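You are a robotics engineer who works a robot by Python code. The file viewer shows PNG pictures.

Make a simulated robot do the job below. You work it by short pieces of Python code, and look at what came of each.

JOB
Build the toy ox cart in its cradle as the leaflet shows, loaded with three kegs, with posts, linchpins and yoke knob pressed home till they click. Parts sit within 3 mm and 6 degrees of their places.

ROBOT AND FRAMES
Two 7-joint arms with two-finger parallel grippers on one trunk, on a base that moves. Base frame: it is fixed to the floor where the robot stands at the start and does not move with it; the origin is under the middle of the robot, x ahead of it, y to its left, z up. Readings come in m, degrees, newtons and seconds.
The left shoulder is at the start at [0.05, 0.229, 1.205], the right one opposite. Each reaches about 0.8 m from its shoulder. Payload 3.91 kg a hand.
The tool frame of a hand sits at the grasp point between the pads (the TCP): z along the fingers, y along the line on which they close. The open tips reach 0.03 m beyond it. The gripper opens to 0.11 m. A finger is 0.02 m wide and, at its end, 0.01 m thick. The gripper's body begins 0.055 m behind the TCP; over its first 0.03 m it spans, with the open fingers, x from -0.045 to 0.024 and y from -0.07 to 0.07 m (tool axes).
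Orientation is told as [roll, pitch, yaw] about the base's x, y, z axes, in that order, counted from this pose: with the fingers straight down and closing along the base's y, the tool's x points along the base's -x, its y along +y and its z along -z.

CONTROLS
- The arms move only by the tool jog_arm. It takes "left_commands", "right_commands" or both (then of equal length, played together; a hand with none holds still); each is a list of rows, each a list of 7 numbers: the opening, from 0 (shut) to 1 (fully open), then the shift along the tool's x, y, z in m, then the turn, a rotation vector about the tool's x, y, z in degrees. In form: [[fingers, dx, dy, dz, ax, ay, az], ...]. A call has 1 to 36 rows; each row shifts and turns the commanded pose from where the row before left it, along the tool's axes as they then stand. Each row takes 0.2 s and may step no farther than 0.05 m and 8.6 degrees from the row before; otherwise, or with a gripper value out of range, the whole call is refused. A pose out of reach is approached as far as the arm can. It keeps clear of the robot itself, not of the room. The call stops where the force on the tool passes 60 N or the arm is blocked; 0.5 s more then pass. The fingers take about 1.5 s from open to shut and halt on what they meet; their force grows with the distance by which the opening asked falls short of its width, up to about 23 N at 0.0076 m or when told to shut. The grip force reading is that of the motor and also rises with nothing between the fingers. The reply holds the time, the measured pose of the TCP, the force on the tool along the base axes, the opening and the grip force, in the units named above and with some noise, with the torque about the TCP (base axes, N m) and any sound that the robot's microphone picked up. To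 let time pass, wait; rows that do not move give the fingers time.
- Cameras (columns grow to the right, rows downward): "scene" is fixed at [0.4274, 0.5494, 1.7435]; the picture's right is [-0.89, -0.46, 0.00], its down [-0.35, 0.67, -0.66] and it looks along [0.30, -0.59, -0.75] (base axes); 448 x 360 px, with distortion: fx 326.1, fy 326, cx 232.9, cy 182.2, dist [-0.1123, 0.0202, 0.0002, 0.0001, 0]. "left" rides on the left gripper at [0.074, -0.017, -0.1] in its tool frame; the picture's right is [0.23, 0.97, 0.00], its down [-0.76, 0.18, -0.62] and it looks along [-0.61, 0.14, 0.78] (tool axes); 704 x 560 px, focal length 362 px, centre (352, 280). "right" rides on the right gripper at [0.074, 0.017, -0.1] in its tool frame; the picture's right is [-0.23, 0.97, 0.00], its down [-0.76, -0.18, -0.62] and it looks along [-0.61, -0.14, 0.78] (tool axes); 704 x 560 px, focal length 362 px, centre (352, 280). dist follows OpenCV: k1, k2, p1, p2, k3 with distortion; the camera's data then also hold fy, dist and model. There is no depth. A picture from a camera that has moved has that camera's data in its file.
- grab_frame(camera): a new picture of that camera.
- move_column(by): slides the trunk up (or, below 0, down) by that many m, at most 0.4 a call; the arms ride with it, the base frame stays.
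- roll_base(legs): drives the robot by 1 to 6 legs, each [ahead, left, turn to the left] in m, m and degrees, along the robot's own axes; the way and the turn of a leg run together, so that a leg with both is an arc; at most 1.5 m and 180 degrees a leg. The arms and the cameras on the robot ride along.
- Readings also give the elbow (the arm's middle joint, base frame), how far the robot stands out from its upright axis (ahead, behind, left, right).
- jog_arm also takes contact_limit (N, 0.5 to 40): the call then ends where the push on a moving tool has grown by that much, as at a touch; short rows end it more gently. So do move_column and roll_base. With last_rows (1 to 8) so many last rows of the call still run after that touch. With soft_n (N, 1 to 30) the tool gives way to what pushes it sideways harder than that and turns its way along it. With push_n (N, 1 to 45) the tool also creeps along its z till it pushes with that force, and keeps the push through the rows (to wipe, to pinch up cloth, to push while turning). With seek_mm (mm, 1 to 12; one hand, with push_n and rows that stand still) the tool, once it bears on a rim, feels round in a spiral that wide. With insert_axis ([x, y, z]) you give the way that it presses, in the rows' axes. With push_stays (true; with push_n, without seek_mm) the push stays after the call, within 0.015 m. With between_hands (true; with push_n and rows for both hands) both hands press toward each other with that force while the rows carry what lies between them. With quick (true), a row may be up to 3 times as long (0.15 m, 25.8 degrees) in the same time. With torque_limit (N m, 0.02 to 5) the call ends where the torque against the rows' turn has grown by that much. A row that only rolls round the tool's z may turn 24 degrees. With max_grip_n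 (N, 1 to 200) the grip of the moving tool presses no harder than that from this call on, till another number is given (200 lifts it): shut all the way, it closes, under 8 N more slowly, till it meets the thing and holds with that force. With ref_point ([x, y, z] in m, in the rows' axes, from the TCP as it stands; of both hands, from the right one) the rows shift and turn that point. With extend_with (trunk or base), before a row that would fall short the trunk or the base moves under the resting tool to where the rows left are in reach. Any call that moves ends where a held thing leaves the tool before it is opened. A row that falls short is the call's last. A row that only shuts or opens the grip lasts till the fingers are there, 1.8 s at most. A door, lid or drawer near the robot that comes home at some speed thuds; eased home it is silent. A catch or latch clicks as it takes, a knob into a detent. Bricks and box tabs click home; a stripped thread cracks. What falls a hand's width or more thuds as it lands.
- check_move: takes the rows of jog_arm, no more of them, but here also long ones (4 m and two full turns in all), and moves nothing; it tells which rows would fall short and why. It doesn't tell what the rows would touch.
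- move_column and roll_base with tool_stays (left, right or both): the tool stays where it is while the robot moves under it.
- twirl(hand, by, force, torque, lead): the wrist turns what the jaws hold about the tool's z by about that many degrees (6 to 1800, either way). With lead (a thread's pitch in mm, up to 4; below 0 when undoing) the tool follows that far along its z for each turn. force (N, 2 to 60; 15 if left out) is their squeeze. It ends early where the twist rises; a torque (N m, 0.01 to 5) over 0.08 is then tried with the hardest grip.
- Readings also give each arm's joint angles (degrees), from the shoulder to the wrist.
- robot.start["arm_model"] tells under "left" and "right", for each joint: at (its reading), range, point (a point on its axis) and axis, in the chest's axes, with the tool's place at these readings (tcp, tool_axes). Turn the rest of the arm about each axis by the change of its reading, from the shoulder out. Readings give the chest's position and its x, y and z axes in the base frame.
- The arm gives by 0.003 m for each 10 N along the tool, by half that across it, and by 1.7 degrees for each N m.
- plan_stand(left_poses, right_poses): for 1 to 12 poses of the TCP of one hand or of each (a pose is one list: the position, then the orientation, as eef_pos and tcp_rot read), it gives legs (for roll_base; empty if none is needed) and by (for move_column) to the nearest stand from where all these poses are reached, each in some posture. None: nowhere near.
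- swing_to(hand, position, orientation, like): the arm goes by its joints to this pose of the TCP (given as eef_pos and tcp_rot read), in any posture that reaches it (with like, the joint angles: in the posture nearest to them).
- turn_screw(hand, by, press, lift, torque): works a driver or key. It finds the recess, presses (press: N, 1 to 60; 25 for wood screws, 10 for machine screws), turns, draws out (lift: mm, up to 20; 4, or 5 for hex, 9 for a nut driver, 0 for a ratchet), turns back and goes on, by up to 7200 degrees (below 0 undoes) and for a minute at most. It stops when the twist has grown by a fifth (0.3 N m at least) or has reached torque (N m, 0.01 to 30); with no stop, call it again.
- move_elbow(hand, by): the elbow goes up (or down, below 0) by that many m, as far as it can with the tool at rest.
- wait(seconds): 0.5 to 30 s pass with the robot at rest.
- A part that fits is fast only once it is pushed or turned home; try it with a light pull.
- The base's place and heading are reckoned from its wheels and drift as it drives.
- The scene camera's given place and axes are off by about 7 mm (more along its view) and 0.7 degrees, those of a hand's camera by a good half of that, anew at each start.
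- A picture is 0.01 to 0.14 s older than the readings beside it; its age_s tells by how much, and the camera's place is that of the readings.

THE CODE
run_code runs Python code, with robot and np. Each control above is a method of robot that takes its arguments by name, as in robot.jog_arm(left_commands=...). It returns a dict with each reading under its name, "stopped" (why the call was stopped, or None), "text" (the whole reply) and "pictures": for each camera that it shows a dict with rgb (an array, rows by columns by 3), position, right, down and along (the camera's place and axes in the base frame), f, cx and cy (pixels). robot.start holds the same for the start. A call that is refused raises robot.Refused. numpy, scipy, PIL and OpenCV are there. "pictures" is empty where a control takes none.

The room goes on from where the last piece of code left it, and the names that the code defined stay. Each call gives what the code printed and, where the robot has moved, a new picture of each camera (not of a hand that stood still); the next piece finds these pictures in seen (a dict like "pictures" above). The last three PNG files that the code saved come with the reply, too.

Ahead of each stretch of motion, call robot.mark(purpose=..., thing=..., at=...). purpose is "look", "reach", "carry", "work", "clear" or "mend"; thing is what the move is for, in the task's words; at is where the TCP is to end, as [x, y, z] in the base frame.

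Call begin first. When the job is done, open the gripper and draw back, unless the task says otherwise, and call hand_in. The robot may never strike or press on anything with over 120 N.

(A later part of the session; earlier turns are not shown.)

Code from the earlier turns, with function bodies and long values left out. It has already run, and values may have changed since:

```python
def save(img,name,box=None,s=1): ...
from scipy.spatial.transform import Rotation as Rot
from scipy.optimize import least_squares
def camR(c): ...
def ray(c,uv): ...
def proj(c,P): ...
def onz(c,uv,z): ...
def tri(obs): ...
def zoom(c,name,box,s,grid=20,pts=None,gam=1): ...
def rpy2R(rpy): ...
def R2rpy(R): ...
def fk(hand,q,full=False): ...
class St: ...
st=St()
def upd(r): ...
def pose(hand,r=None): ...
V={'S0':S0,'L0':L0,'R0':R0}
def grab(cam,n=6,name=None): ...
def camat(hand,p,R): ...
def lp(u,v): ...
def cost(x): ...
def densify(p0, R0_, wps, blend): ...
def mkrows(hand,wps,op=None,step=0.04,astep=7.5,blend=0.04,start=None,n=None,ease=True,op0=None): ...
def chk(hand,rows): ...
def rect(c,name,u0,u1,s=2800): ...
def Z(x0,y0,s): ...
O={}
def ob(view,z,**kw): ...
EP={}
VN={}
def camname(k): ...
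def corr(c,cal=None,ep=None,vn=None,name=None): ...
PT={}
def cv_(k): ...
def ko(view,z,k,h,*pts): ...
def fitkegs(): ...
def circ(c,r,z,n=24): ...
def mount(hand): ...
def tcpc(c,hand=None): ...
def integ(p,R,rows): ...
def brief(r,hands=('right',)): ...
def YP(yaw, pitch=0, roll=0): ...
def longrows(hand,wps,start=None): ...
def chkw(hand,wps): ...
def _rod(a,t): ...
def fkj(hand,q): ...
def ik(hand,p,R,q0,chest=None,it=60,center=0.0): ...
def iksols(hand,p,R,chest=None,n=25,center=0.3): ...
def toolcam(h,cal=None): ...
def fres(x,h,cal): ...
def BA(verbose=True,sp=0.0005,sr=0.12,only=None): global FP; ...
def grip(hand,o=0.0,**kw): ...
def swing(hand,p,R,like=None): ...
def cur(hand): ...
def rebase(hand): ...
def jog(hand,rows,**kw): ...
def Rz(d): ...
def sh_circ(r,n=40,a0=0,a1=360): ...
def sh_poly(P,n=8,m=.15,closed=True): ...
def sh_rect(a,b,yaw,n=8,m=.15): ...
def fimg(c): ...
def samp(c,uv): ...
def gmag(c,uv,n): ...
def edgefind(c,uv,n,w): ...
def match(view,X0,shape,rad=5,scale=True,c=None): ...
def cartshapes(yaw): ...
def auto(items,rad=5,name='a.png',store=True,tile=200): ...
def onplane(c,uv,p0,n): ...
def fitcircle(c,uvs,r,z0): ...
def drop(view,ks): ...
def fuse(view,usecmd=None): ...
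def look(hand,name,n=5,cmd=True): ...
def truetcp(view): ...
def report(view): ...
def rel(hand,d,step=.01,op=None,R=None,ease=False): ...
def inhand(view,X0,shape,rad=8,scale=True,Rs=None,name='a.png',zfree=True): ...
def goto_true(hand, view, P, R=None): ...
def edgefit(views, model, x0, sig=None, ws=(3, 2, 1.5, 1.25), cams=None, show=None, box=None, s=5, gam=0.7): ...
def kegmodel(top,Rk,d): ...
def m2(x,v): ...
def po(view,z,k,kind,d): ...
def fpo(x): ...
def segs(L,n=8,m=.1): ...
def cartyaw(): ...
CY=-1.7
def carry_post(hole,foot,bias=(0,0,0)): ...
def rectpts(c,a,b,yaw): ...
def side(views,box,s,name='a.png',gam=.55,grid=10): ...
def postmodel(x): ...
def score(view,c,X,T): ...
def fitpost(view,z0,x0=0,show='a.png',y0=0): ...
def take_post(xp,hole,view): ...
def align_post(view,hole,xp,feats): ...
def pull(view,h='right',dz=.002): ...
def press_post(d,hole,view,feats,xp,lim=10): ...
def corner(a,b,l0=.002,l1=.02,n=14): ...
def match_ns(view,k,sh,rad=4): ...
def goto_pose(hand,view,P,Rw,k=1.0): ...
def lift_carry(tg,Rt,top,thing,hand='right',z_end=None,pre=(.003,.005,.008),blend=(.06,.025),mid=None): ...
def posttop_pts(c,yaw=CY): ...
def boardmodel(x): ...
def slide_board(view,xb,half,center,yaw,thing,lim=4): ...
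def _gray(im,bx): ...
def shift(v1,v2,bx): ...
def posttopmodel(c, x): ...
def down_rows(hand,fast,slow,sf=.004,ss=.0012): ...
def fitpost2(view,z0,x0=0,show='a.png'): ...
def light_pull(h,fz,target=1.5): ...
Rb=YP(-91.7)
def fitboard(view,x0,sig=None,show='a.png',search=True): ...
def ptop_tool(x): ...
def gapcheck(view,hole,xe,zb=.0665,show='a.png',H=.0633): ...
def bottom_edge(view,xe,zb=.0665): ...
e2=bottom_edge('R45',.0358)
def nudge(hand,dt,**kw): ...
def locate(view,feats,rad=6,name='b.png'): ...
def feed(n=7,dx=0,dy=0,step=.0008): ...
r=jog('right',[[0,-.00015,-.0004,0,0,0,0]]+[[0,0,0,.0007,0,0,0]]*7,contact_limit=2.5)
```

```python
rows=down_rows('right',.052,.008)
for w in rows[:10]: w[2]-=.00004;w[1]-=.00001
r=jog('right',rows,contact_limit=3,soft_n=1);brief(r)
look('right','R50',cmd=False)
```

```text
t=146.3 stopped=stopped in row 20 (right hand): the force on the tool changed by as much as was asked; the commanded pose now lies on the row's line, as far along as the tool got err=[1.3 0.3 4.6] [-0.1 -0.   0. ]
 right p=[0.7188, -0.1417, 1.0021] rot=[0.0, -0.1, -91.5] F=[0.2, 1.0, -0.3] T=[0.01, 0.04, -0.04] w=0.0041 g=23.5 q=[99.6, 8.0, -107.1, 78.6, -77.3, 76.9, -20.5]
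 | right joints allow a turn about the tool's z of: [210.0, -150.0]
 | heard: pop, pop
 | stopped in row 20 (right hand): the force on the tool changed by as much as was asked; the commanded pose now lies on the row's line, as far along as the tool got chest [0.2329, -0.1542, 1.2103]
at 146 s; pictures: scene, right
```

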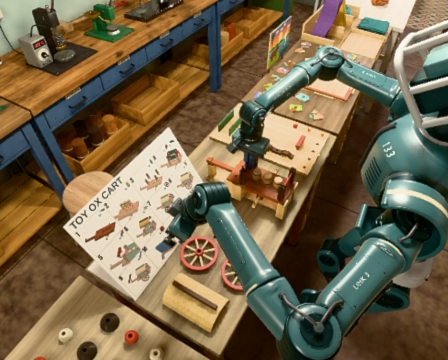

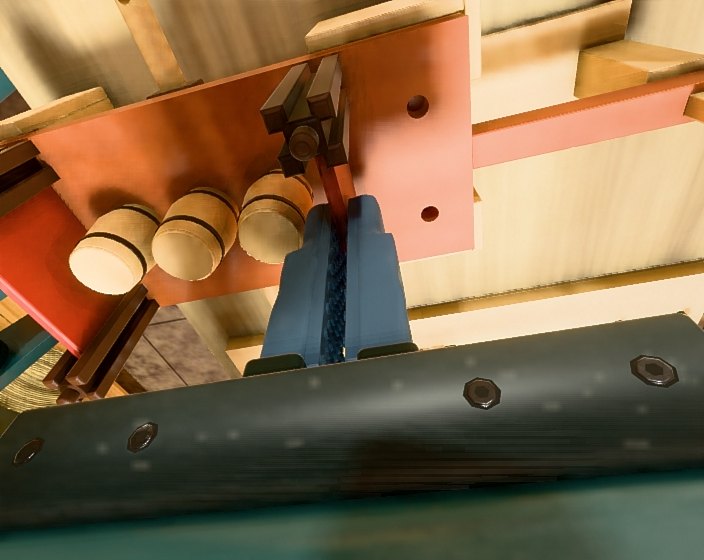

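```python
locate('R50','sL sR')
p,R=truetcp('R50');st.cmd['right']=(np.mean([pose('right')[0],V['R50']['raw'][0]],0)-[0,0,.0005],R)
p,R=cur('right');robot.mark(purpose='clear',thing='end board',at=[p[0],p[1],1.075])
r=grip('right',0.08);brief(r)
for dx in (.08,.10,.12):
    ch=np.array(st.last['chest position'])+[dx,0,0];print('step',dx)
    for nm,P,Rr,q0 in (('g2',[.956,-.4235,.919],YP(-91.7),[86,24,-106,42,-79,75,-70]),('g2 up',[.956,-.4235,1.0],YP(-91.7),[86,24,-106,42,-79,75,-70]),('left side',[.650,-.099,1.0],YP(-1.7),[100,5,-102,102,-82,77,-82]),('left side up',[.650,-.099,1.115],YP(-1.7),[100,5,-102,102,-82,77,-82]),('RL',[.5825,-.097,1.0],YP(-1.7),[100,5,-102,102,-82,77,-82]),('RR',[.58,-.179,1.0],YP(-1.7),[100,5,-102,102,-82,77,-82])):
        q,e,pts=ik('right',P,Rr,q0,ch);print('  ',nm,q.round(),round(e,4),pts[3].round(2))
```

```text
R50 true [ 0.7181 -0.1422  1.0025] [ -0.07  -0.12 -91.58] | cam [0.4 0.2 1.2] [-0.03  0.   -0.03] | read [ 0.7  0.5 -0.4] [ 0.02 -0.07  0.08]
   px residuals {'sR': [-0.1, -0.1], 'sL': [0.0, 0.1]}
t=146.8 stopped=None err=[-0.2 -0.1  1.3] [-0. -0. -0.]
 right p=[0.7187, -0.1417, 1.002] rot=[0.0, -0.1, -91.5] F=[-0.5, -0.5, -0.4] T=[0.01, 0.0, 0.0] w=0.0082 g=0.0 q=[99.6, 8.0, -107.1, 78.6, -77.3, 76.8, -20.5]
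 | left_mean force: [-0.39, -0.33, 0.17]
 | right_mean force: [0.39, -0.01, -0.02]
 | right joints allow a turn about the tool's z of: [210.0, -150.0] chest [0.2329, -0.1542, 1.2103]
step 0.08
   g2 [  84.   16. -105.   26.  -78.   77.  -79.] 0.0 [ 0.66 -0.45  1.17]
   g2 up [  92.   20. -105.   34.  -77.   84.  -75.] 0.0 [ 0.66 -0.47  1.22]
   left side [ 100.    5. -103.  105.  -83.   76.  -81.] 0.0 [ 0.67 -0.39  1.26]
   left side up [110.   7. -92. 102. -70.  87. -84.] 0.0 [ 0.65 -0.4   1.32]
   RL [ 101.    2. -102.  115.  -84.   75.  -67.] 0.0 [ 0.67 -0.37  1.27]
   RR [ 103.   17. -105.  129.  -87.   74.  -69.] 0.0 [ 0.66 -0.46  1.27]
step 0.1
   g2 [  86.   24. -106.   42.  -79.   75.  -71.] 0.0 [ 0.67 -0.49  1.18]
   g2 up [  94.   27. -105.   47.  -78.   83.  -69.] 0.0 [ 0.67 -0.5   1.22]
   left side [ 100.    5. -103.  108.  -84.   76.  -77.] 0.0 [ 0.69 -0.39  1.26]
   left side up [110.   6. -91. 105. -70.  86. -80.] 0.0 [ 0.67 -0.4   1.32]
   RL [ 102.    1. -102.  118.  -85.   74.  -63.] 0.0 [ 0.69 -0.37  1.27]
   RR [ 103.   16. -104.  132.  -88.   74.  -64.] 0.0 [ 0.68 -0.45  1.27]
step 0.12
   g2 [  87.   29. -107.   53.  -81.   74.  -65.] 0.0 [ 0.68 -0.52  1.19]
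   g2 up [  95.   31. -106.   57.  -79.   82.  -64.] 0.0 [ 0.68 -0.53  1.23]
   left side [ 101.    4. -102.  111.  -84.   75.  -73.] 0.0 [ 0.71 -0.38  1.26]
   left side up [111.   6. -90. 109. -70.  86. -77.] 0.0 [ 0.69 -0.4   1.32]
   RL [ 102.   -1. -101.  120.  -85.   74.  -59.] 0.0 [ 0.71 -0.36  1.27]
   RR [ 103.   14. -104.  135.  -88.   73.  -59.] 0.0 [ 0.7  -0.44  1.28]
at 147 s; pictures: scene, right, b.png
```

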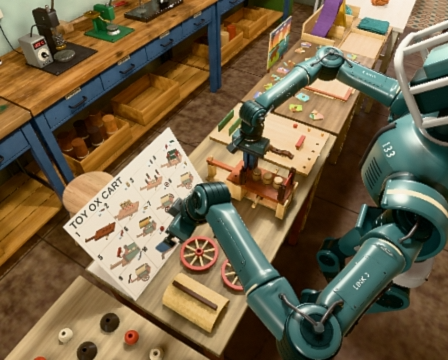

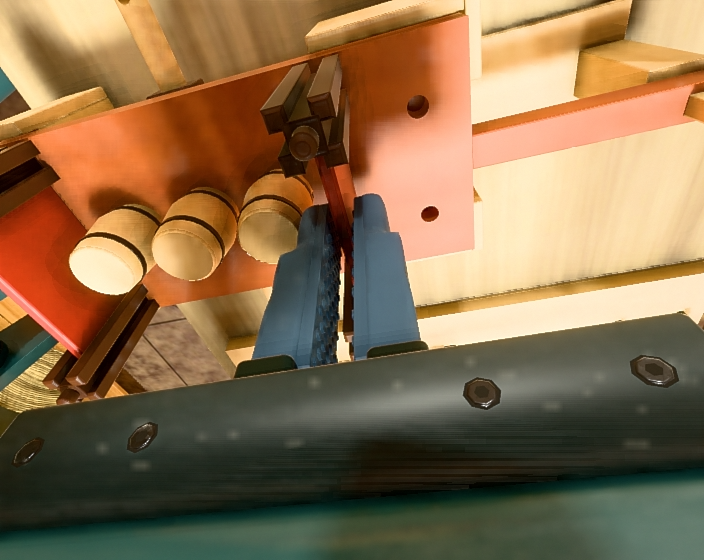

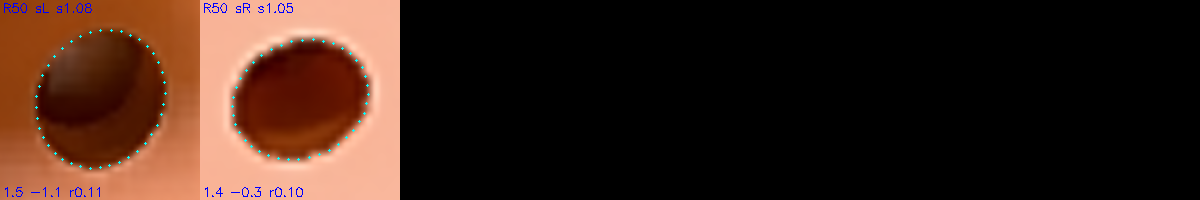

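```python
p,R=cur('right');gg1=(PT['g1tL']+PT['g1tR'])/2;gg2=(PT['g2tL']+PT['g2tR'])/2;print(gg1,gg2)
robot.mark(purpose='reach',thing='side board',at=list(gg1+[0,0,.0172]))
r=jog('right',mkrows('right',[([p[0],p[1],1.085],R),([gg1[0]-.1,gg1[1],1.04],Rb),([gg1[0]-.1,gg1[1],.975],Rb)],blend=[.03,.04],op=lambda u:.08 if u<.6 else .17));brief(r)
def chest(r=None):
    r=r or st.last;A=np.array(r['chest axes']);return np.array(r['chest position']),np.degrees(np.arctan2(A[0,1]-A[1,0],2))
def drive(legs,**kw):
    b0=np.array(st.last['robot x, y, heading']);r=upd(robot.roll_base(legs=legs,**kw));b1=np.array(r['robot x, y, heading'])
    for h in ('left','right'):
        a=rebase(h);b=pose(h);st.cmd[h]=((a[0]+b[0])/2,Rot.from_matrix([a[1],b[1]]).mean().as_matrix())
    st.err=(np.zeros(3),np.zeros(3));print(b0,b1);brief(r,['left','right']);return r
r=drive([[.10,0,0]])
st.ep=2;EP[2]=np.zeros(3)
look('right','R51',cmd=False);look('left','L4',cmd=False)
```

```text
[ 0.9062 -0.4227  0.9017] [ 0.9564 -0.4238  0.9017]
t=149.7 stopped=None err=[ 0.4 -1.2  0.3] [-0.  -0.1  0. ]
 right p=[0.8062, -0.4231, 0.9737] rot=[0.0, -0.1, -91.5] F=[-0.4, 0.2, 0.6] T=[-0.02, 0.0, -0.01] w=0.0192 g=0.0 q=[95.4, 37.0, -109.1, 68.9, -80.2, 77.0, -58.1]
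 | right joints allow a turn about the tool's z of: [230.0, -110.0] chest [0.2331, -0.1533, 1.2114]
[ 0.2357 -0.1548  0.3   ] [ 0.3325 -0.1553  0.2   ]
t=151.1 stopped=None err=[0. 0. 0.] [0. 0. 0.]
 left p=[0.8437, 0.2236, 1.0897] rot=[0.4, -32.0, 3.9] F=[1.2, -0.2, 0.7] T=[-0.01, 0.01, 0.02] w=0.1098 g=0.1 q=[103.5, 73.6, -98.4, 108.7, -106.1, 68.6, -137.9]
 right p=[0.9072, -0.4224, 0.9748] rot=[0.0, -0.1, -91.5] F=[-0.8, -0.6, -0.1] T=[0.0, 0.0, 0.03] w=0.0192 g=0.0 q=[95.4, 37.0, -109.1, 68.9, -80.2, 77.0, -58.1] chest [0.335, -0.1533, 1.2115]
at 151 s; pictures: scene, right, left
```

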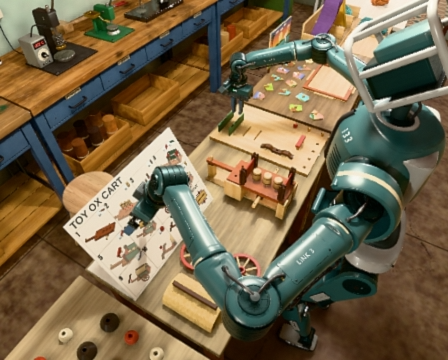

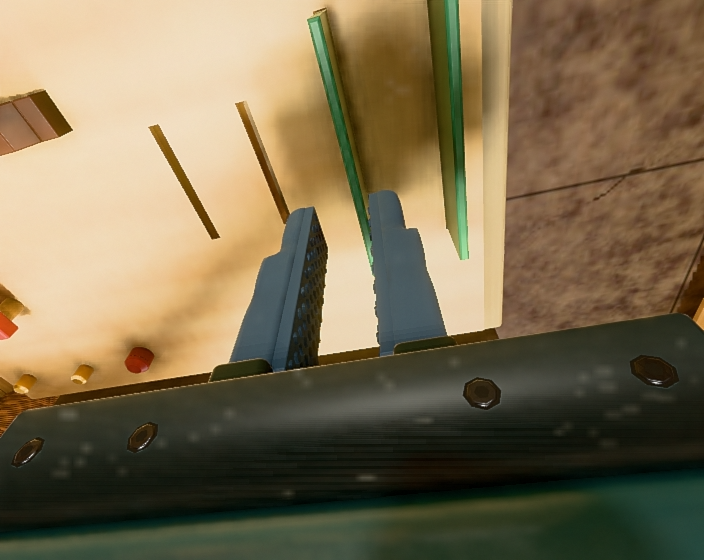

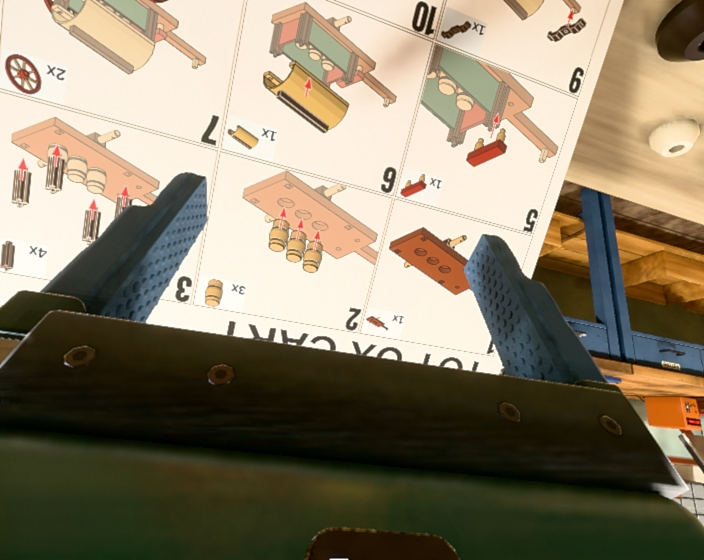

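```python
REF=1
_BA=BA
def BA(verbose=True,**kw):
    e=st.ep;st.ep=REF
    try: _BA(verbose,**kw)
    finally: st.ep=e
def toRep(P,R=None):
    e=EP.get(st.ep,np.zeros(3));Rr=Rot.from_rotvec([0,0,-e[2]]).as_matrix();o=np.array([.7,-.2,0]);Q=Rr@(np.array(P,float)-o-[e[0],e[1],0])+o
    return Q if R is None else (Q,Rr@R)
def toMap(P,R):
    e=EP.get(st.ep,np.zeros(3));Rr=Rot.from_rotvec([0,0,e[2]]).as_matrix();o=np.array([.7,-.2,0]);return Rr@(np.array(P,float)-o)+o+[e[0],e[1],0],Rr@R
def report(view):
    c=V[view];p,R=truetcp(view);s=view+' true(map) %s %s'%(p,R2rpy(R).round(2))
    for nm,q in (('cam',c.get('raw')),('read',pose(c['cam'],c['r']) if 'r' in c else None),('cmd',c.get('cmd'))):
        if q is not None:
            if c['ep']==st.ep: q=toMap(*q)
            s+=' | %s %s %s'%(nm,((q[0]-p)*1e3).round(1),np.degrees(Rot.from_matrix(q[1]@R.T).as_rotvec()).round(2))
    print(s)
c=cv_('R51');ks='r1bL r1bR r2bL g1bL g1tL g2tR g2bR pin1 pin2 knob'.split()
zoom(V['R51'],'a.png',(135,0,345,250),5,10,pts=proj(c,[PT[k] for k in ks]))
zoom(V['R51'],'b.png',(0,330,170,405),7,10,pts=proj(c,[PT[k] for k in ks]))
zoom(V['R51'],'c.png',(420,200,500,275),7,10,pts=proj(c,[PT[k] for k in ks]))
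```

```text
at 151 s; pictures: a.png, b.png, c.png
```

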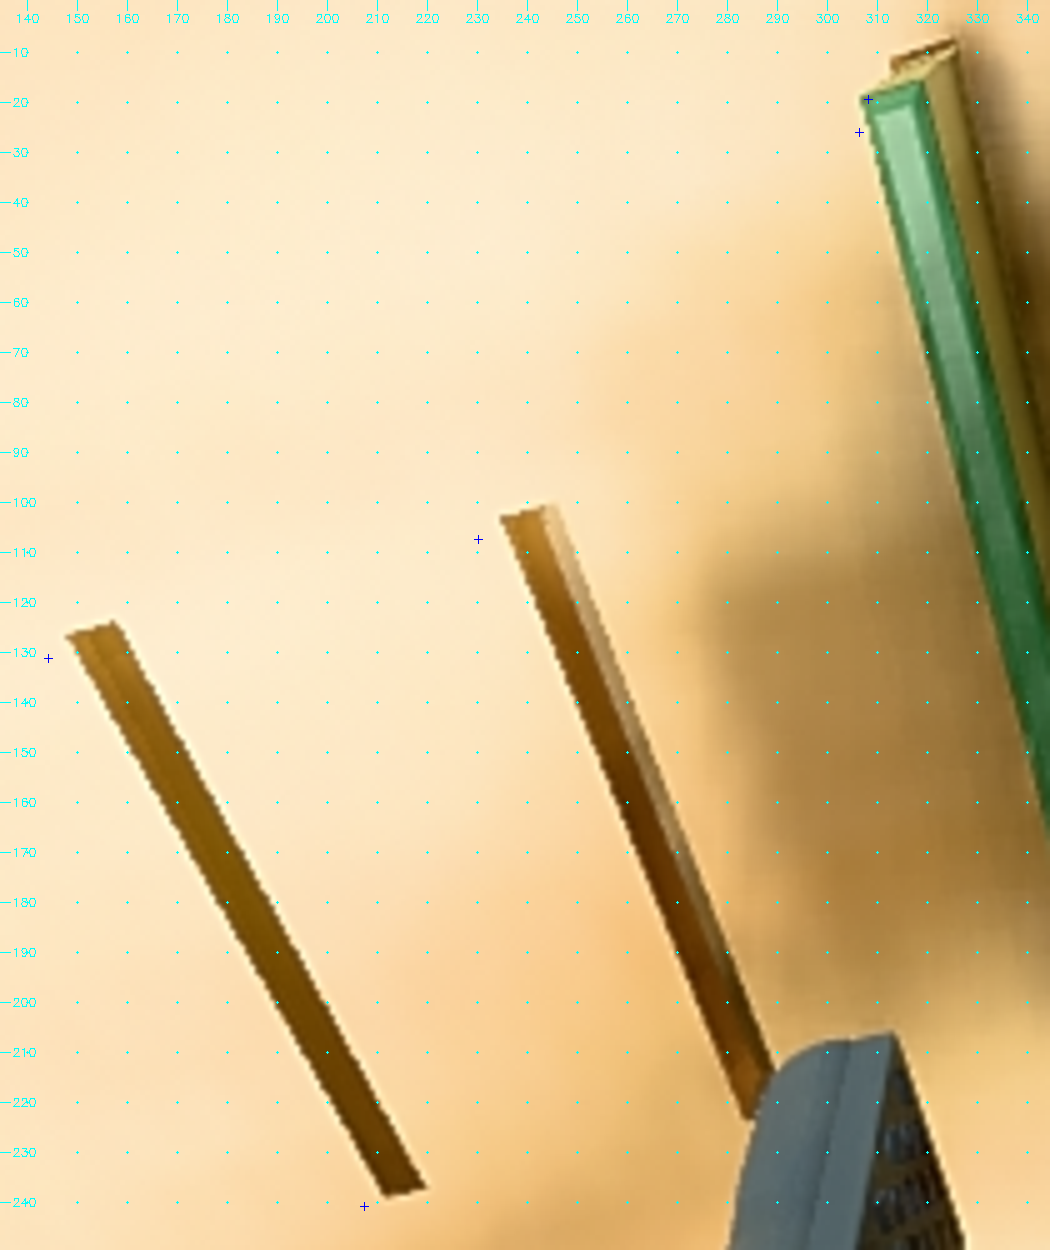

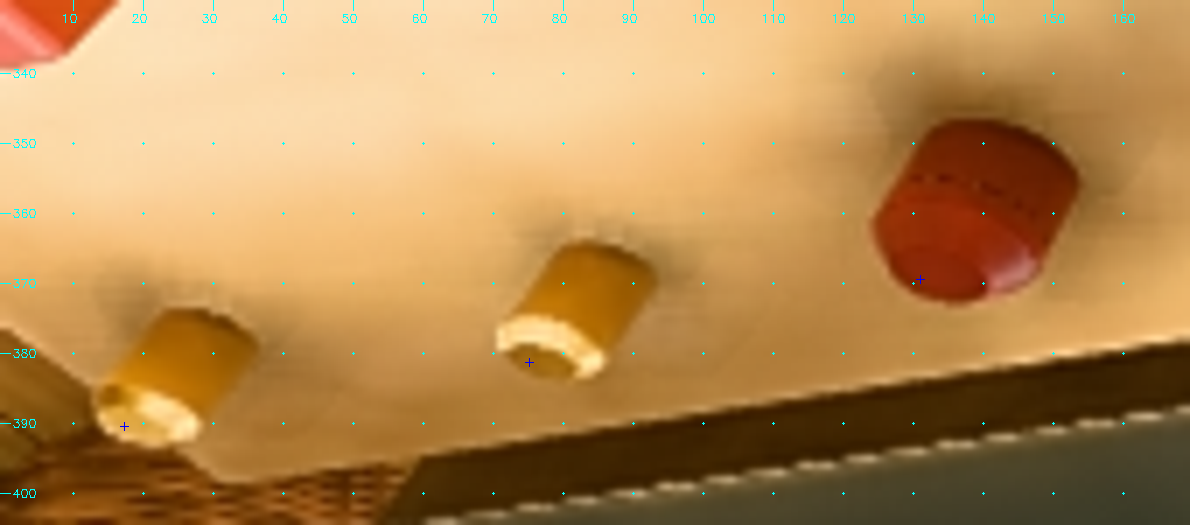

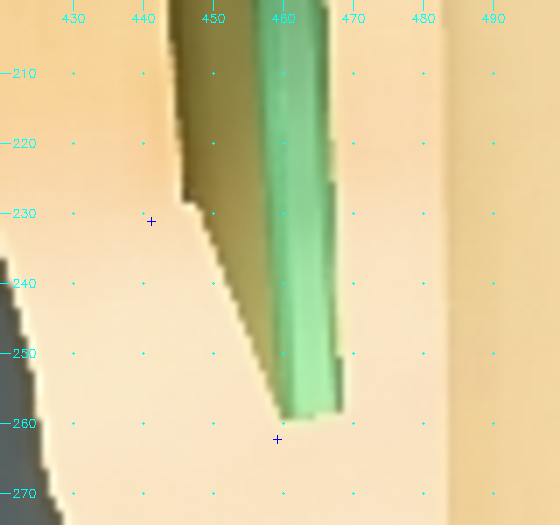

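```python
ob('R51',Z(135,0,5),r1bL=(65,635),r1bR=(385,1197),r2bL=(499,517),r2bR=(745,1120),g1bL=(888,59),g1tL=(891,88))
ob('R51',Z(0,330,7),pin1=(140,428),pin2=(543,362),knob=(940,279));ob('R51',Z(420,200,7),g2bR=(182,205),g2tR=(313,415))
# the bed has a little play in its cradle: keep only its earlier views in the fit
for v in ('R45','R46','R47','R48','R49','R50'): drop(v,'sL sR')
BA(False);print(EP);report('R51');print([(k,(proj(cv_('R51'),PT[k])-O[k]['R51']).round(1)) for k in O if 'R51' in O[k]])
gg1=(PT['g1tL']+PT['g1tR'])/2;gg2=(PT['g2tL']+PT['g2tR'])/2;print(gg1,gg2,np.linalg.norm(PT['g1tL']-PT['g1tR']),np.linalg.norm(PT['g2tL']-PT['g2tR']))
def goto_pose(hand,view,P,Rw,k=0.6):
    p,Rt=toRep(*truetcp(view));pc,Rc_=st.cmd[hand];P,Rw=toRep(P,Rw)
    return np.array(P)+(pc-p),Rot.from_rotvec(k*Rot.from_matrix(Rc_@Rt.T).as_rotvec()).as_matrix()@Rw
r=jog('right',mkrows('right',[goto_pose('right','R51',gg1+[0,0,.0172],YP(-91.65))],step=.022));brief(r)
look('right','R52')
zoom(V['R52'],'a.png',(270,0,400,130),7,10)
```

```text
{0: array([ 0.0058, -0.001 ,  0.0036]), 2: array([-0.0029, -0.0014, -0.0034])}
R51 true(map) [ 0.9037 -0.4239  0.9739] [  0.01   0.05 -91.74] | cam [ 0.1  0.2 -0.2] [-0.09  0.04 -0.04] | read [-0.2 -0.6  0.9] [-0.15  0.01  0.05]
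[('r1bL', array([-0. ,  0.5])), ('r1bR', array([-0.3, -0.2])), ('knob', array([-0.1, -0.4])), ('pin1', array([-0.1,  0. ])), ('pin2', array([0.2, 0. ])), ('r2bL', array([-0.1,  0.1])), ('r2bR', array([-0.2, -0.1])), ('g1bL', array([0.2, 0.2])), ('g1tL', array([-0. ,  0.1])), ('g2tR', array([0.2, 0.1])), ('g2bR', array([ 0.3, -0.6]))]
[ 0.9058 -0.4223  0.902 ] [ 0.9557 -0.4235  0.902 ] 0.12361104508142441 0.12507846863818103
t=152.4 stopped=None err=[ 0.  -0.7 -0.5] [-0.1 -0.  -0.1]
 right p=[0.9105, -0.4215, 0.9197] rot=[0.0, -0.1, -91.5] F=[0.1, -0.1, 0.3] T=[-0.05, 0.0, 0.06] w=0.0192 g=0.0 q=[89.9, 35.1, -109.5, 65.7, -81.9, 72.2, -58.8]
 | right joints allow a turn about the tool's z of: [230.0, -110.0] chest [0.3347, -0.1547, 1.2059]
at 152 s; pictures: scene, right, a.png
```

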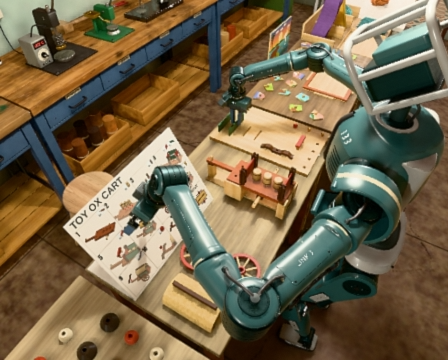

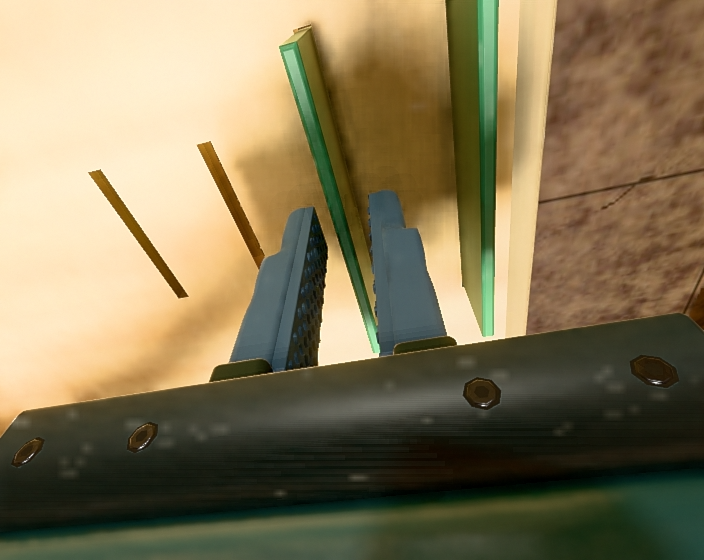

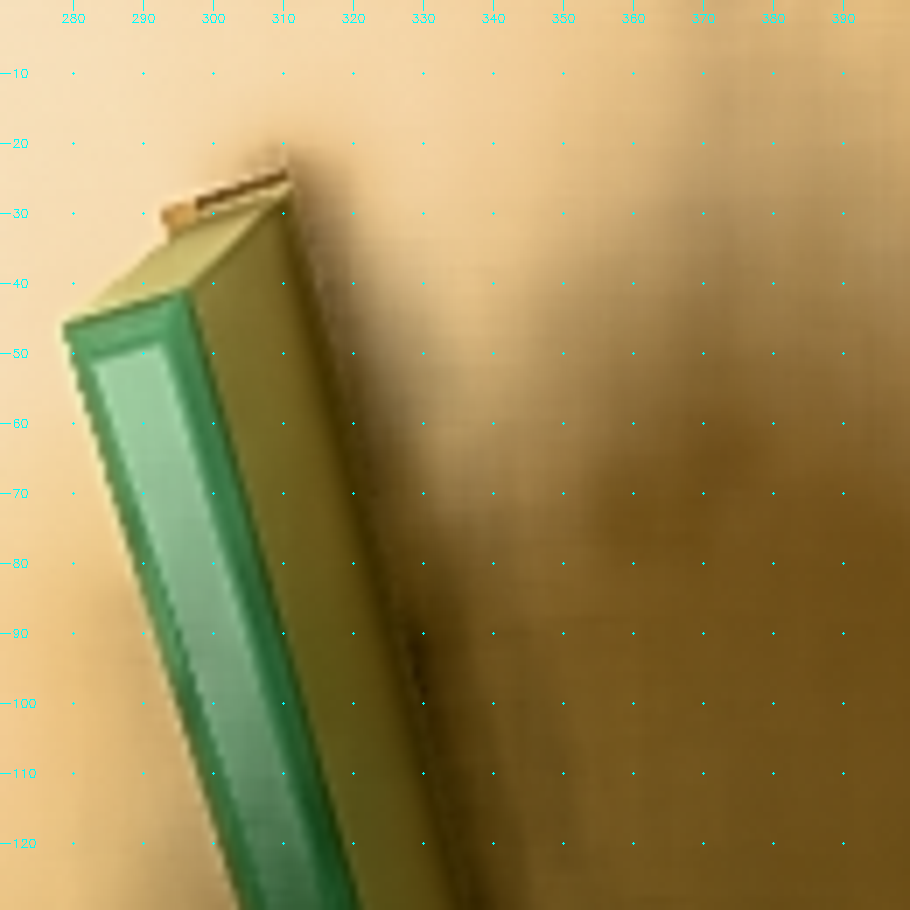

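```python
tc=toolcam('right');z=Z(270,0,7);e=onz(tc,z(124,307),.0184);print(e)
r=jog('right',[[.1,0,float(np.clip(e[1],-.001,.001)),0,0,0,0],[0,0,0,0,0,0,0]],max_grip_n=200);brief(r)
look('right','R53',cmd=False)
cLeft=(PT['hFL']+PT['hRL'])/2;cRight=(PT['hFR']+PT['hRR'])/2
P1,Rc2=toRep([cRight[0],cRight[1],1.09],YP(-1.7))
p,R=cur('right');robot.mark(purpose='carry',thing='side board',at=list(toRep([cLeft[0],cLeft[1],1.002])))
rows=[[0,0,0,-z_,0,0,0] for z_ in (.003,.005,.008)];s=integ(p,R,rows)
rows+=mkrows('right',[([p[0],p[1],1.03],R),([.70,-.29,1.10],YP(-20)),(P1,Rc2)],blend=[.05,.06],start=s)
r=jog('right',rows);brief(r)
look('right','R54')
```

```text
[ 0.0612 -0.0006  0.0184]
t=153.3 stopped=None err=[0.2 0.5 1. ] [-0.  -0.  -0.1]
 right p=[0.9085, -0.4215, 0.9202] rot=[0.0, -0.1, -91.5] F=[1.1, 0.2, 0.7] T=[0.0, 0.01, 0.01] w=0.0042 g=23.2 q=[90.0, 35.2, -109.5, 65.8, -81.9, 72.3, -58.8]
 | right joints allow a turn about the tool's z of: [230.0, -110.0] chest [0.3347, -0.1547, 1.2059]
t=157.5 stopped=None err=[ 0.2  2.  -0.9] [ 0.   0.1 -0.2]
 right p=[0.6514, -0.1784, 1.0908] rot=[-0.1, 0.1, -1.6] F=[0.5, 0.3, -0.3] T=[0.0, 0.01, 0.01] w=0.0042 g=23.1 q=[109.8, 21.8, -93.8, 119.1, -72.1, 84.5, -82.3]
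 | right joints allow a turn about the tool's z of: [310.0, -90.0] chest [0.334, -0.1539, 1.204]
at 158 s; pictures: scene, right
```

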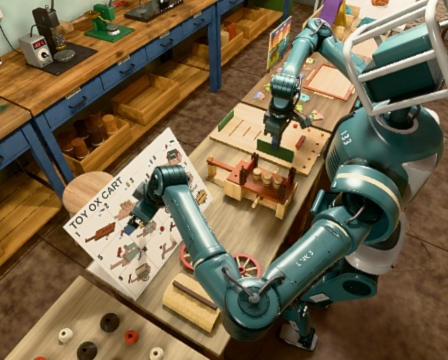

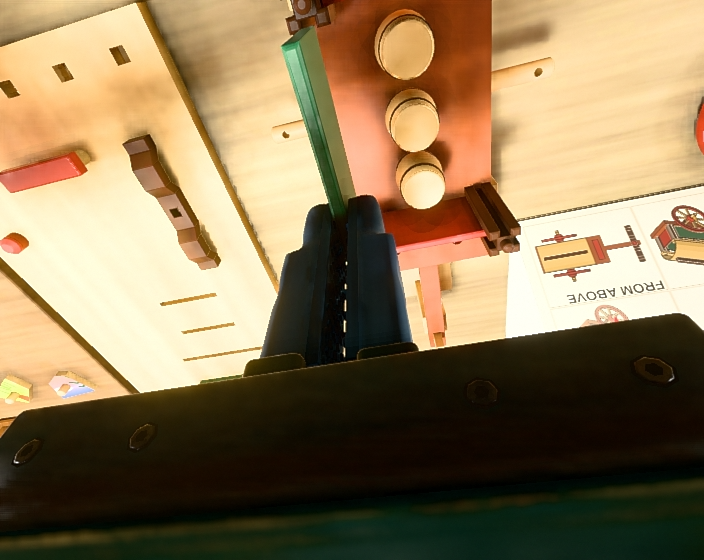

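```python
def locate(view,feats,rad=6,name='b.png',sp=.0012,sy=.3):
    if feats: auto([(view,feats)],rad=rad,name=name)
    ks=[k for k in O if view in O[k] and k in PT];c=V[view];P=np.array([PT[k] for k in ks]);U=np.array([O[k][view] for k in ks]);sg=np.array([sp,sp,.0006,np.radians(.1),np.radians(.1),np.radians(sy)])
    f=lambda x:np.r_[(np.atleast_2d(proj(corr(c,ep=EP.get(c['ep']),vn=x),P))-U).ravel()/.3,x/sg]
    o=least_squares(f,np.zeros(6),x_scale=sg,loss='soft_l1',f_scale=2);VN[view]=o.x;report(view);print('   px residuals',dict(zip(ks,(o.fun[:-6].reshape(-1,2)*.3).round(1).tolist())))
    V[view]['obs']={k:O[k].pop(view) for k in ks}
def ptop_world(x,full=False):
    X=[];T=[]
    for sx in (-1,1):
        for sy in (-1,1):
            a,b=sh_rect(.0038,.0038,0,4,.2);X.append(a+[sx*.0061,sy*.0061,0]);T.append(b)
            if full: a,b=sh_rect(.0058,.0058,0,4,.2);X.append(a+[sx*.0061,sy*.0061,-.001]);T.append(b)
    a,b=sh_circ(.0017,12);X.append(a+[0,0,.0066]);T.append(b)
    R=Rz(CY+x[3]);return x[:3]+np.vstack(X)@R.T,np.vstack(T)@R.T
def posttop(view,hole,show='a.png',full=True):
    c=cv_(view);x0=np.r_[PT[hole]+[0,0,.0633],0]
    b=max(((score(view,c,*ptop_world(x0+[a,b_,0,0],full)),a,b_) for a in np.arange(-.0018,.0019,.0003) for b_ in np.arange(-.0018,.0019,.0003)));x1=x0+[b[1],b[2],0,0]
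    x,sd=edgefit([view],lambda x,v:ptop_world(x,full),x1,[.001,.001,.0001,1],ws=(1.0,.75),show=show,gam=.45)
    print(view,hole,'top offset mm',((x-x0)[:3]*1e3).round(2),'turn %.1f'%x[3]);return x
locate('R54','axL axR')
fl=posttop('R54','hFL');rr=posttop('R54','hRR','c.png')
```

```text
R54 true(map) [ 0.6483 -0.1784  1.09  ] [-0.03  0.09 -1.52] | cam [-0.4 -0.3 -0.9] [ 0.03 -0.01 -0.33] | read [ 0.3 -1.2  0.8] [-0.07  0.02 -0.27] | cmd [-0.6 -2.3  0. ] [ 0.02 -0.09 -0.18]
   px residuals {'axR': [0.0, 0.0], 'axL': [0.0, -0.0]}
R54 hFL top offset mm [ 0.72  0.33 -0.  ] turn 0.3
R54 hRR top offset mm [-0.02 -0.07 -0.  ] turn -1.0
at 158 s; pictures: b.png, a.png, c.png
```

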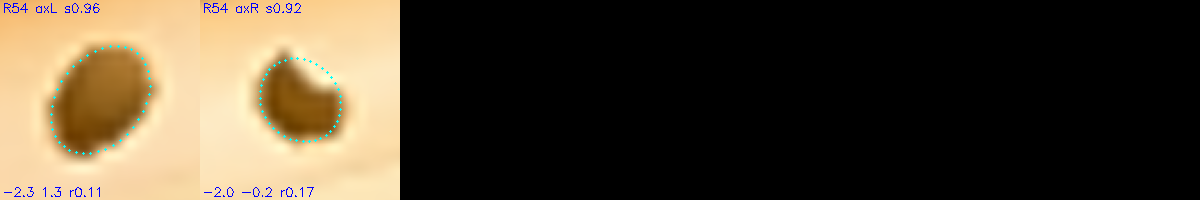

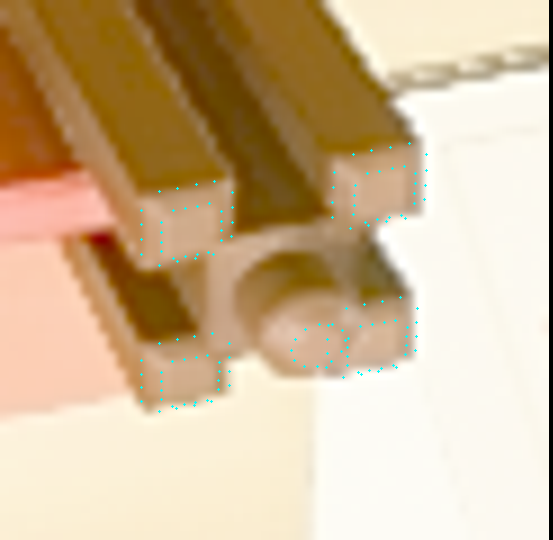

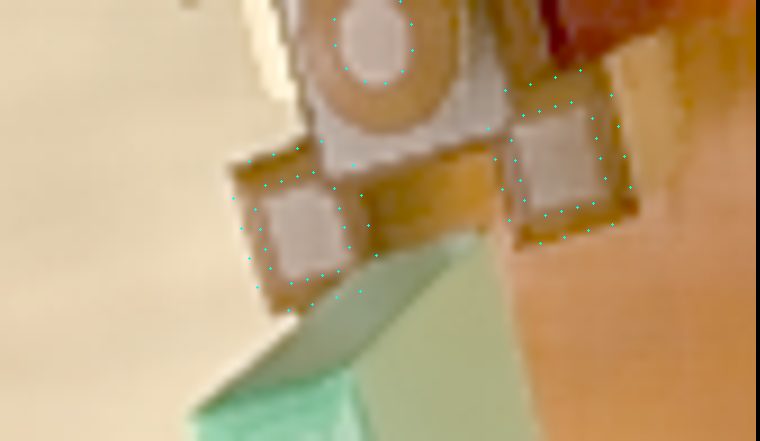

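```python
e3=bottom_edge('R54',.0612)
z=Z(270,0,7);zoom(V['R54'],'b.png',(270,0,350,80),10,10,pts=proj(toolcam('right'),[[e3[0],e3[1]-.0025,.0665],[e3[0],e3[1]+.0025,.0665],[.0612,-.0025,.0184],[.0612,.0025,.0184]]))
Rw=YP(-1.7);Pw=PT['hRL']+[0,0,.0633+.0665+.003]-Rw@np.array([e3[0]+.0056,e3[1],0])
tg,Rt=goto_pose('right','R54',Pw,Rw,1.0);p,R=cur('right')
r=jog('right',mkrows('right',[([tg[0],tg[1],p[2]],Rt),(tg,Rt)],blend=.01,step=.025));brief(r)
look('right','R55');locate('R55','axL axR',name='c.png');x=gapcheck('R55','hRL',e3)
```

```text
R54 bottom edge [61.36 -0.04]
t=159.1 stopped=None err=[-0.6  0.4  0.7] [0.  0.2 0. ]
 right p=[0.6503, -0.1009, 1.0695] rot=[-0.1, 0.1, -1.7] F=[-0.3, 0.6, 0.0] T=[0.02, 0.03, -0.03] w=0.0042 g=23.3 q=[107.8, 6.4, -95.6, 107.7, -74.0, 81.6, -78.9]
 | right joints allow a turn about the tool's z of: [290.0, -90.0] chest [0.3341, -0.154, 1.2043]
R55 true(map) [ 0.6489 -0.0997  1.0697] [ 0.    0.11 -1.58] | cam [-0.7 -1.1  0.2] [ 0.05  0.04 -0.28] | read [-1.1 -2.5 -0.2] [-0.1  -0.   -0.31] | cmd [-0.1 -1.5 -0.4] [ 0.02 -0.19 -0.29]
   px residuals {'axR': [0.0, 0.0], 'axL': [0.0, -0.0]}
R55 post top in tool [66.74  0.74 70.04] map said [66.41  0.92 70.08] | core gap 0.37 mm, side 0.78 mm, height 3.5
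at 159 s; pictures: scene, right, b.png, c.png, a.png
```

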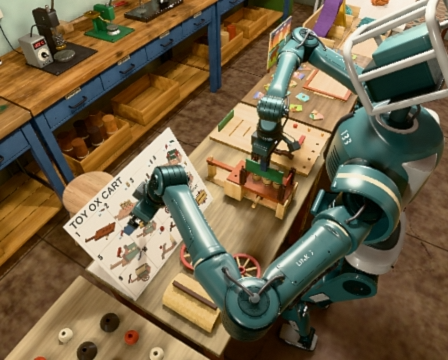

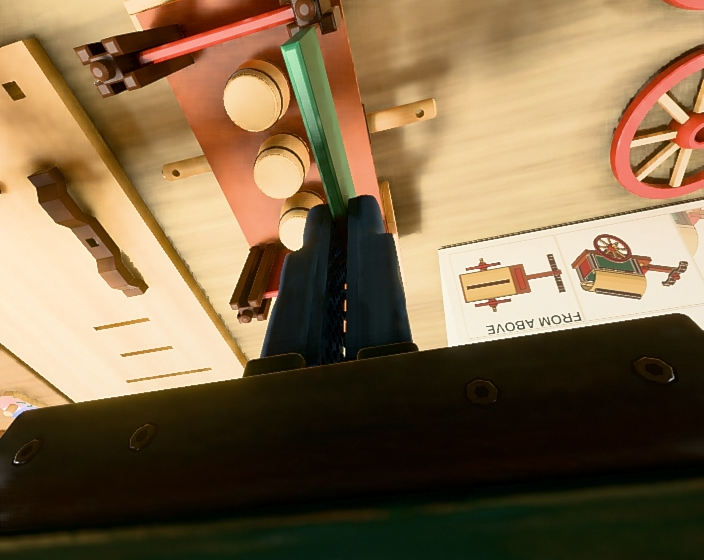

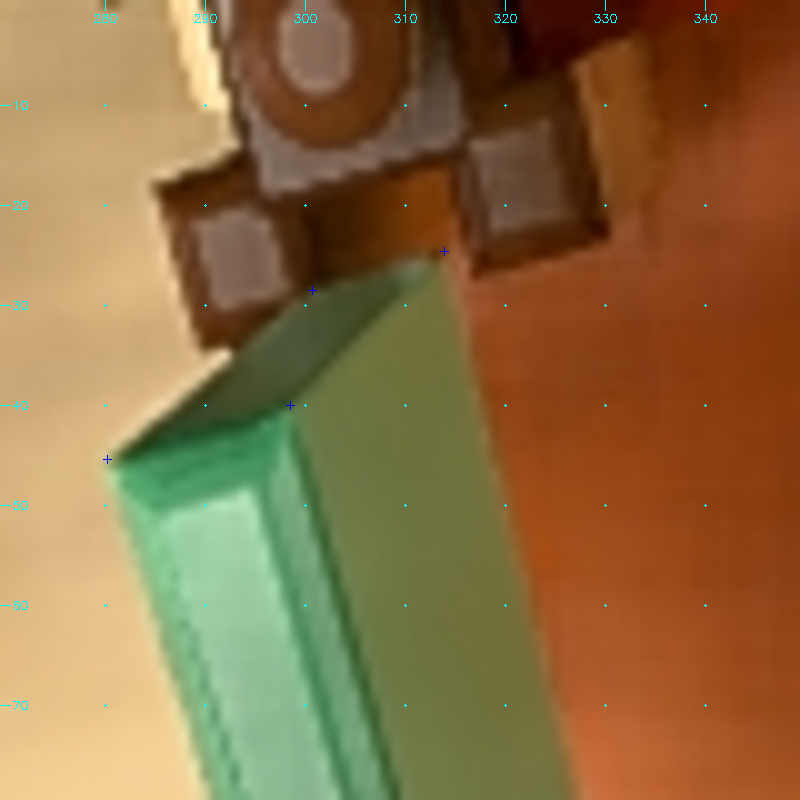

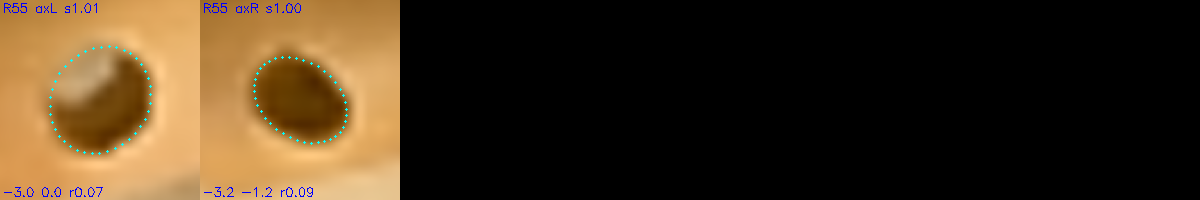

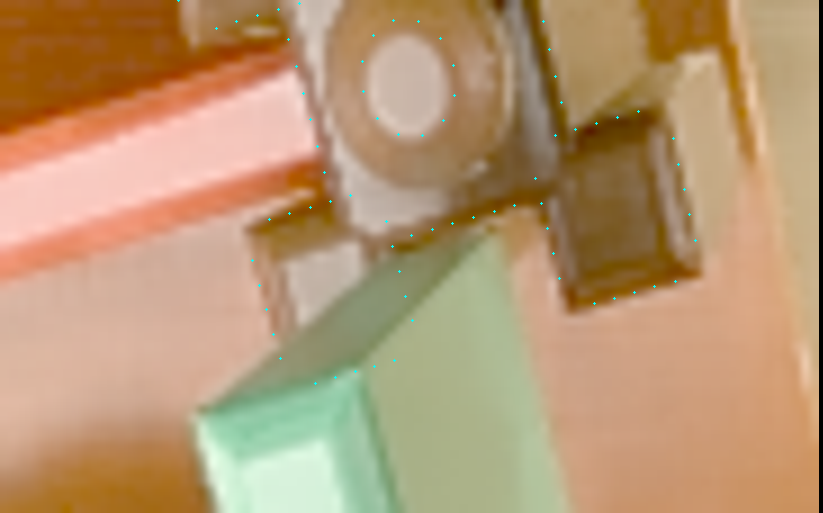

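```python
fr=posttop('R55','hFR','b.png');rr=posttop('R55','hRR','c.png')
r=nudge('right',[-.0005,.0008,.002])
look('right','R56');locate('R56','axL axR',name='d.png');x=gapcheck('R56','hRL',e3)
def far_gap(view,top,e,L):
    p,R=truetcp(view);f=R.T@(top[:3]-p);print('far end: core gap %.2f side %.2f'%((e[0]-L-(f[0]+.005))*1e3,(f[1]-e[1])*1e3));return f
far_gap('R56',fl,e3,.1244)
```

```text
R55 hFR top offset mm [ 0.59 -0.62 -0.  ] turn -1.4
R55 hRR top offset mm [ 0.09 -0.46 -0.02] turn -0.3
R56 true(map) [ 0.6493 -0.0991  1.0672] [-0.08  0.15 -1.65] | cam [ 0.1 -1.6 -0.2] [-0.02  0.04 -0.26] | read [ 0.9 -1.7 -0.3] [-0.02 -0.05 -0.25] | cmd [-0.  -1.3  0. ] [ 0.1  -0.24 -0.23]
   px residuals {'axR': [-0.0, 0.1], 'axL': [0.1, -0.1]}
R56 post top in tool [66.88  0.48 67.62] map said [66.76  0.36 67.67] | core gap 0.51 mm, side 0.53 mm, height 1.1
far end: core gap 1.50 side 0.72
at 160 s; pictures: scene, c.png, d.png, a.png
```

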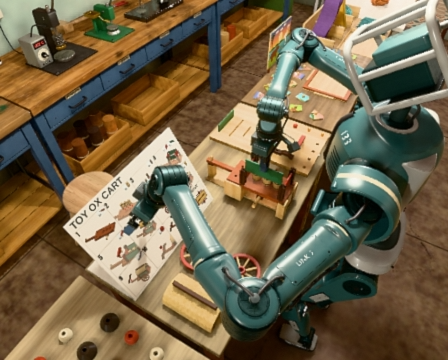

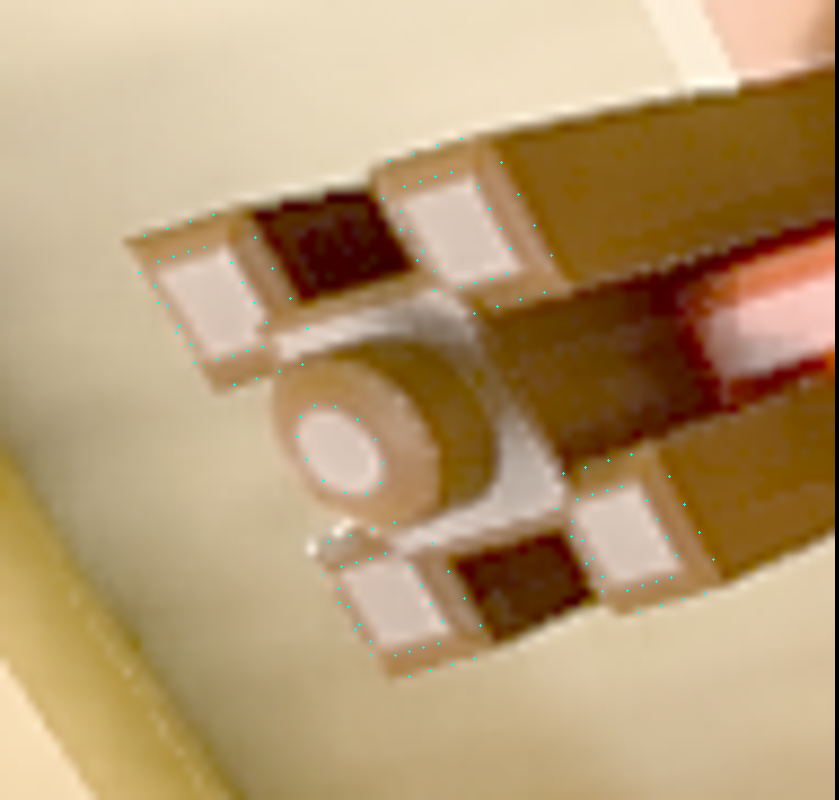

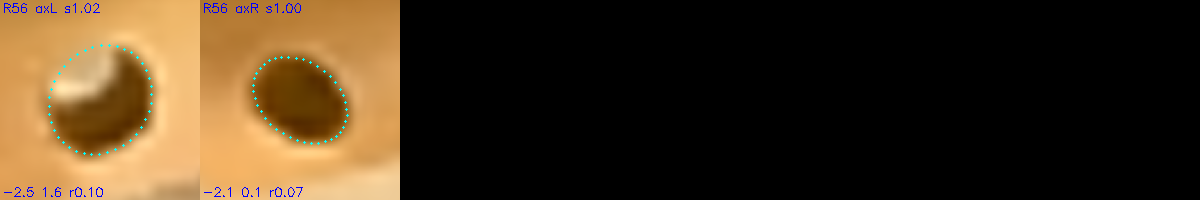

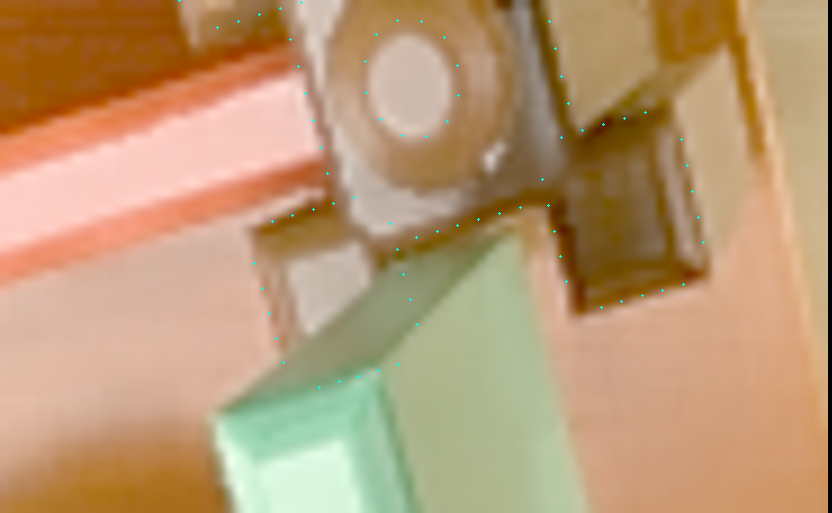

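```python
r=jog('right',[[0,-.0002,.0005,.0002,0,0,0]]+[[0,0,0,.0008,0,0,0]]*8,contact_limit=2.5);brief(r)
look('right','R57',cmd=False);locate('R57','axL axR',name='d.png');x=gapcheck('R57','hRL',e3);far_gap('R57',fl,e3,.1244)
```

```text
t=161.5 stopped=None err=[ 0.1 -0.5  1.2] [-0.1  0.2 -0. ]
 right p=[0.6524, -0.0999, 1.0612] rot=[-0.1, 0.1, -1.7] F=[0.2, 0.1, 0.3] T=[0.01, 0.02, -0.01] w=0.0042 g=23.1 q=[107.0, 6.3, -96.4, 107.7, -74.9, 80.9, -78.8]
 | right joints allow a turn about the tool's z of: [290.0, -90.0] chest [0.334, -0.154, 1.2043]
R57 true(map) [ 0.6496 -0.099   1.0614] [-0.03  0.12 -1.61] | cam [ 0.  -1.4  0.5] [-0.01 -0.   -0.29] | read [ 0.3 -2.2 -0.2] [-0.07 -0.02 -0.29]
   px residuals {'axR': [0.0, 0.0], 'axL': [0.0, -0.0]}
R57 post top in tool [67.3   0.21 61.77] map said [67.12  0.23 61.83] | core gap 0.94 mm, side 0.25 mm, height -4.7
far end: core gap 1.14 side 0.49
at 162 s; pictures: scene, right, d.png, a.png
```

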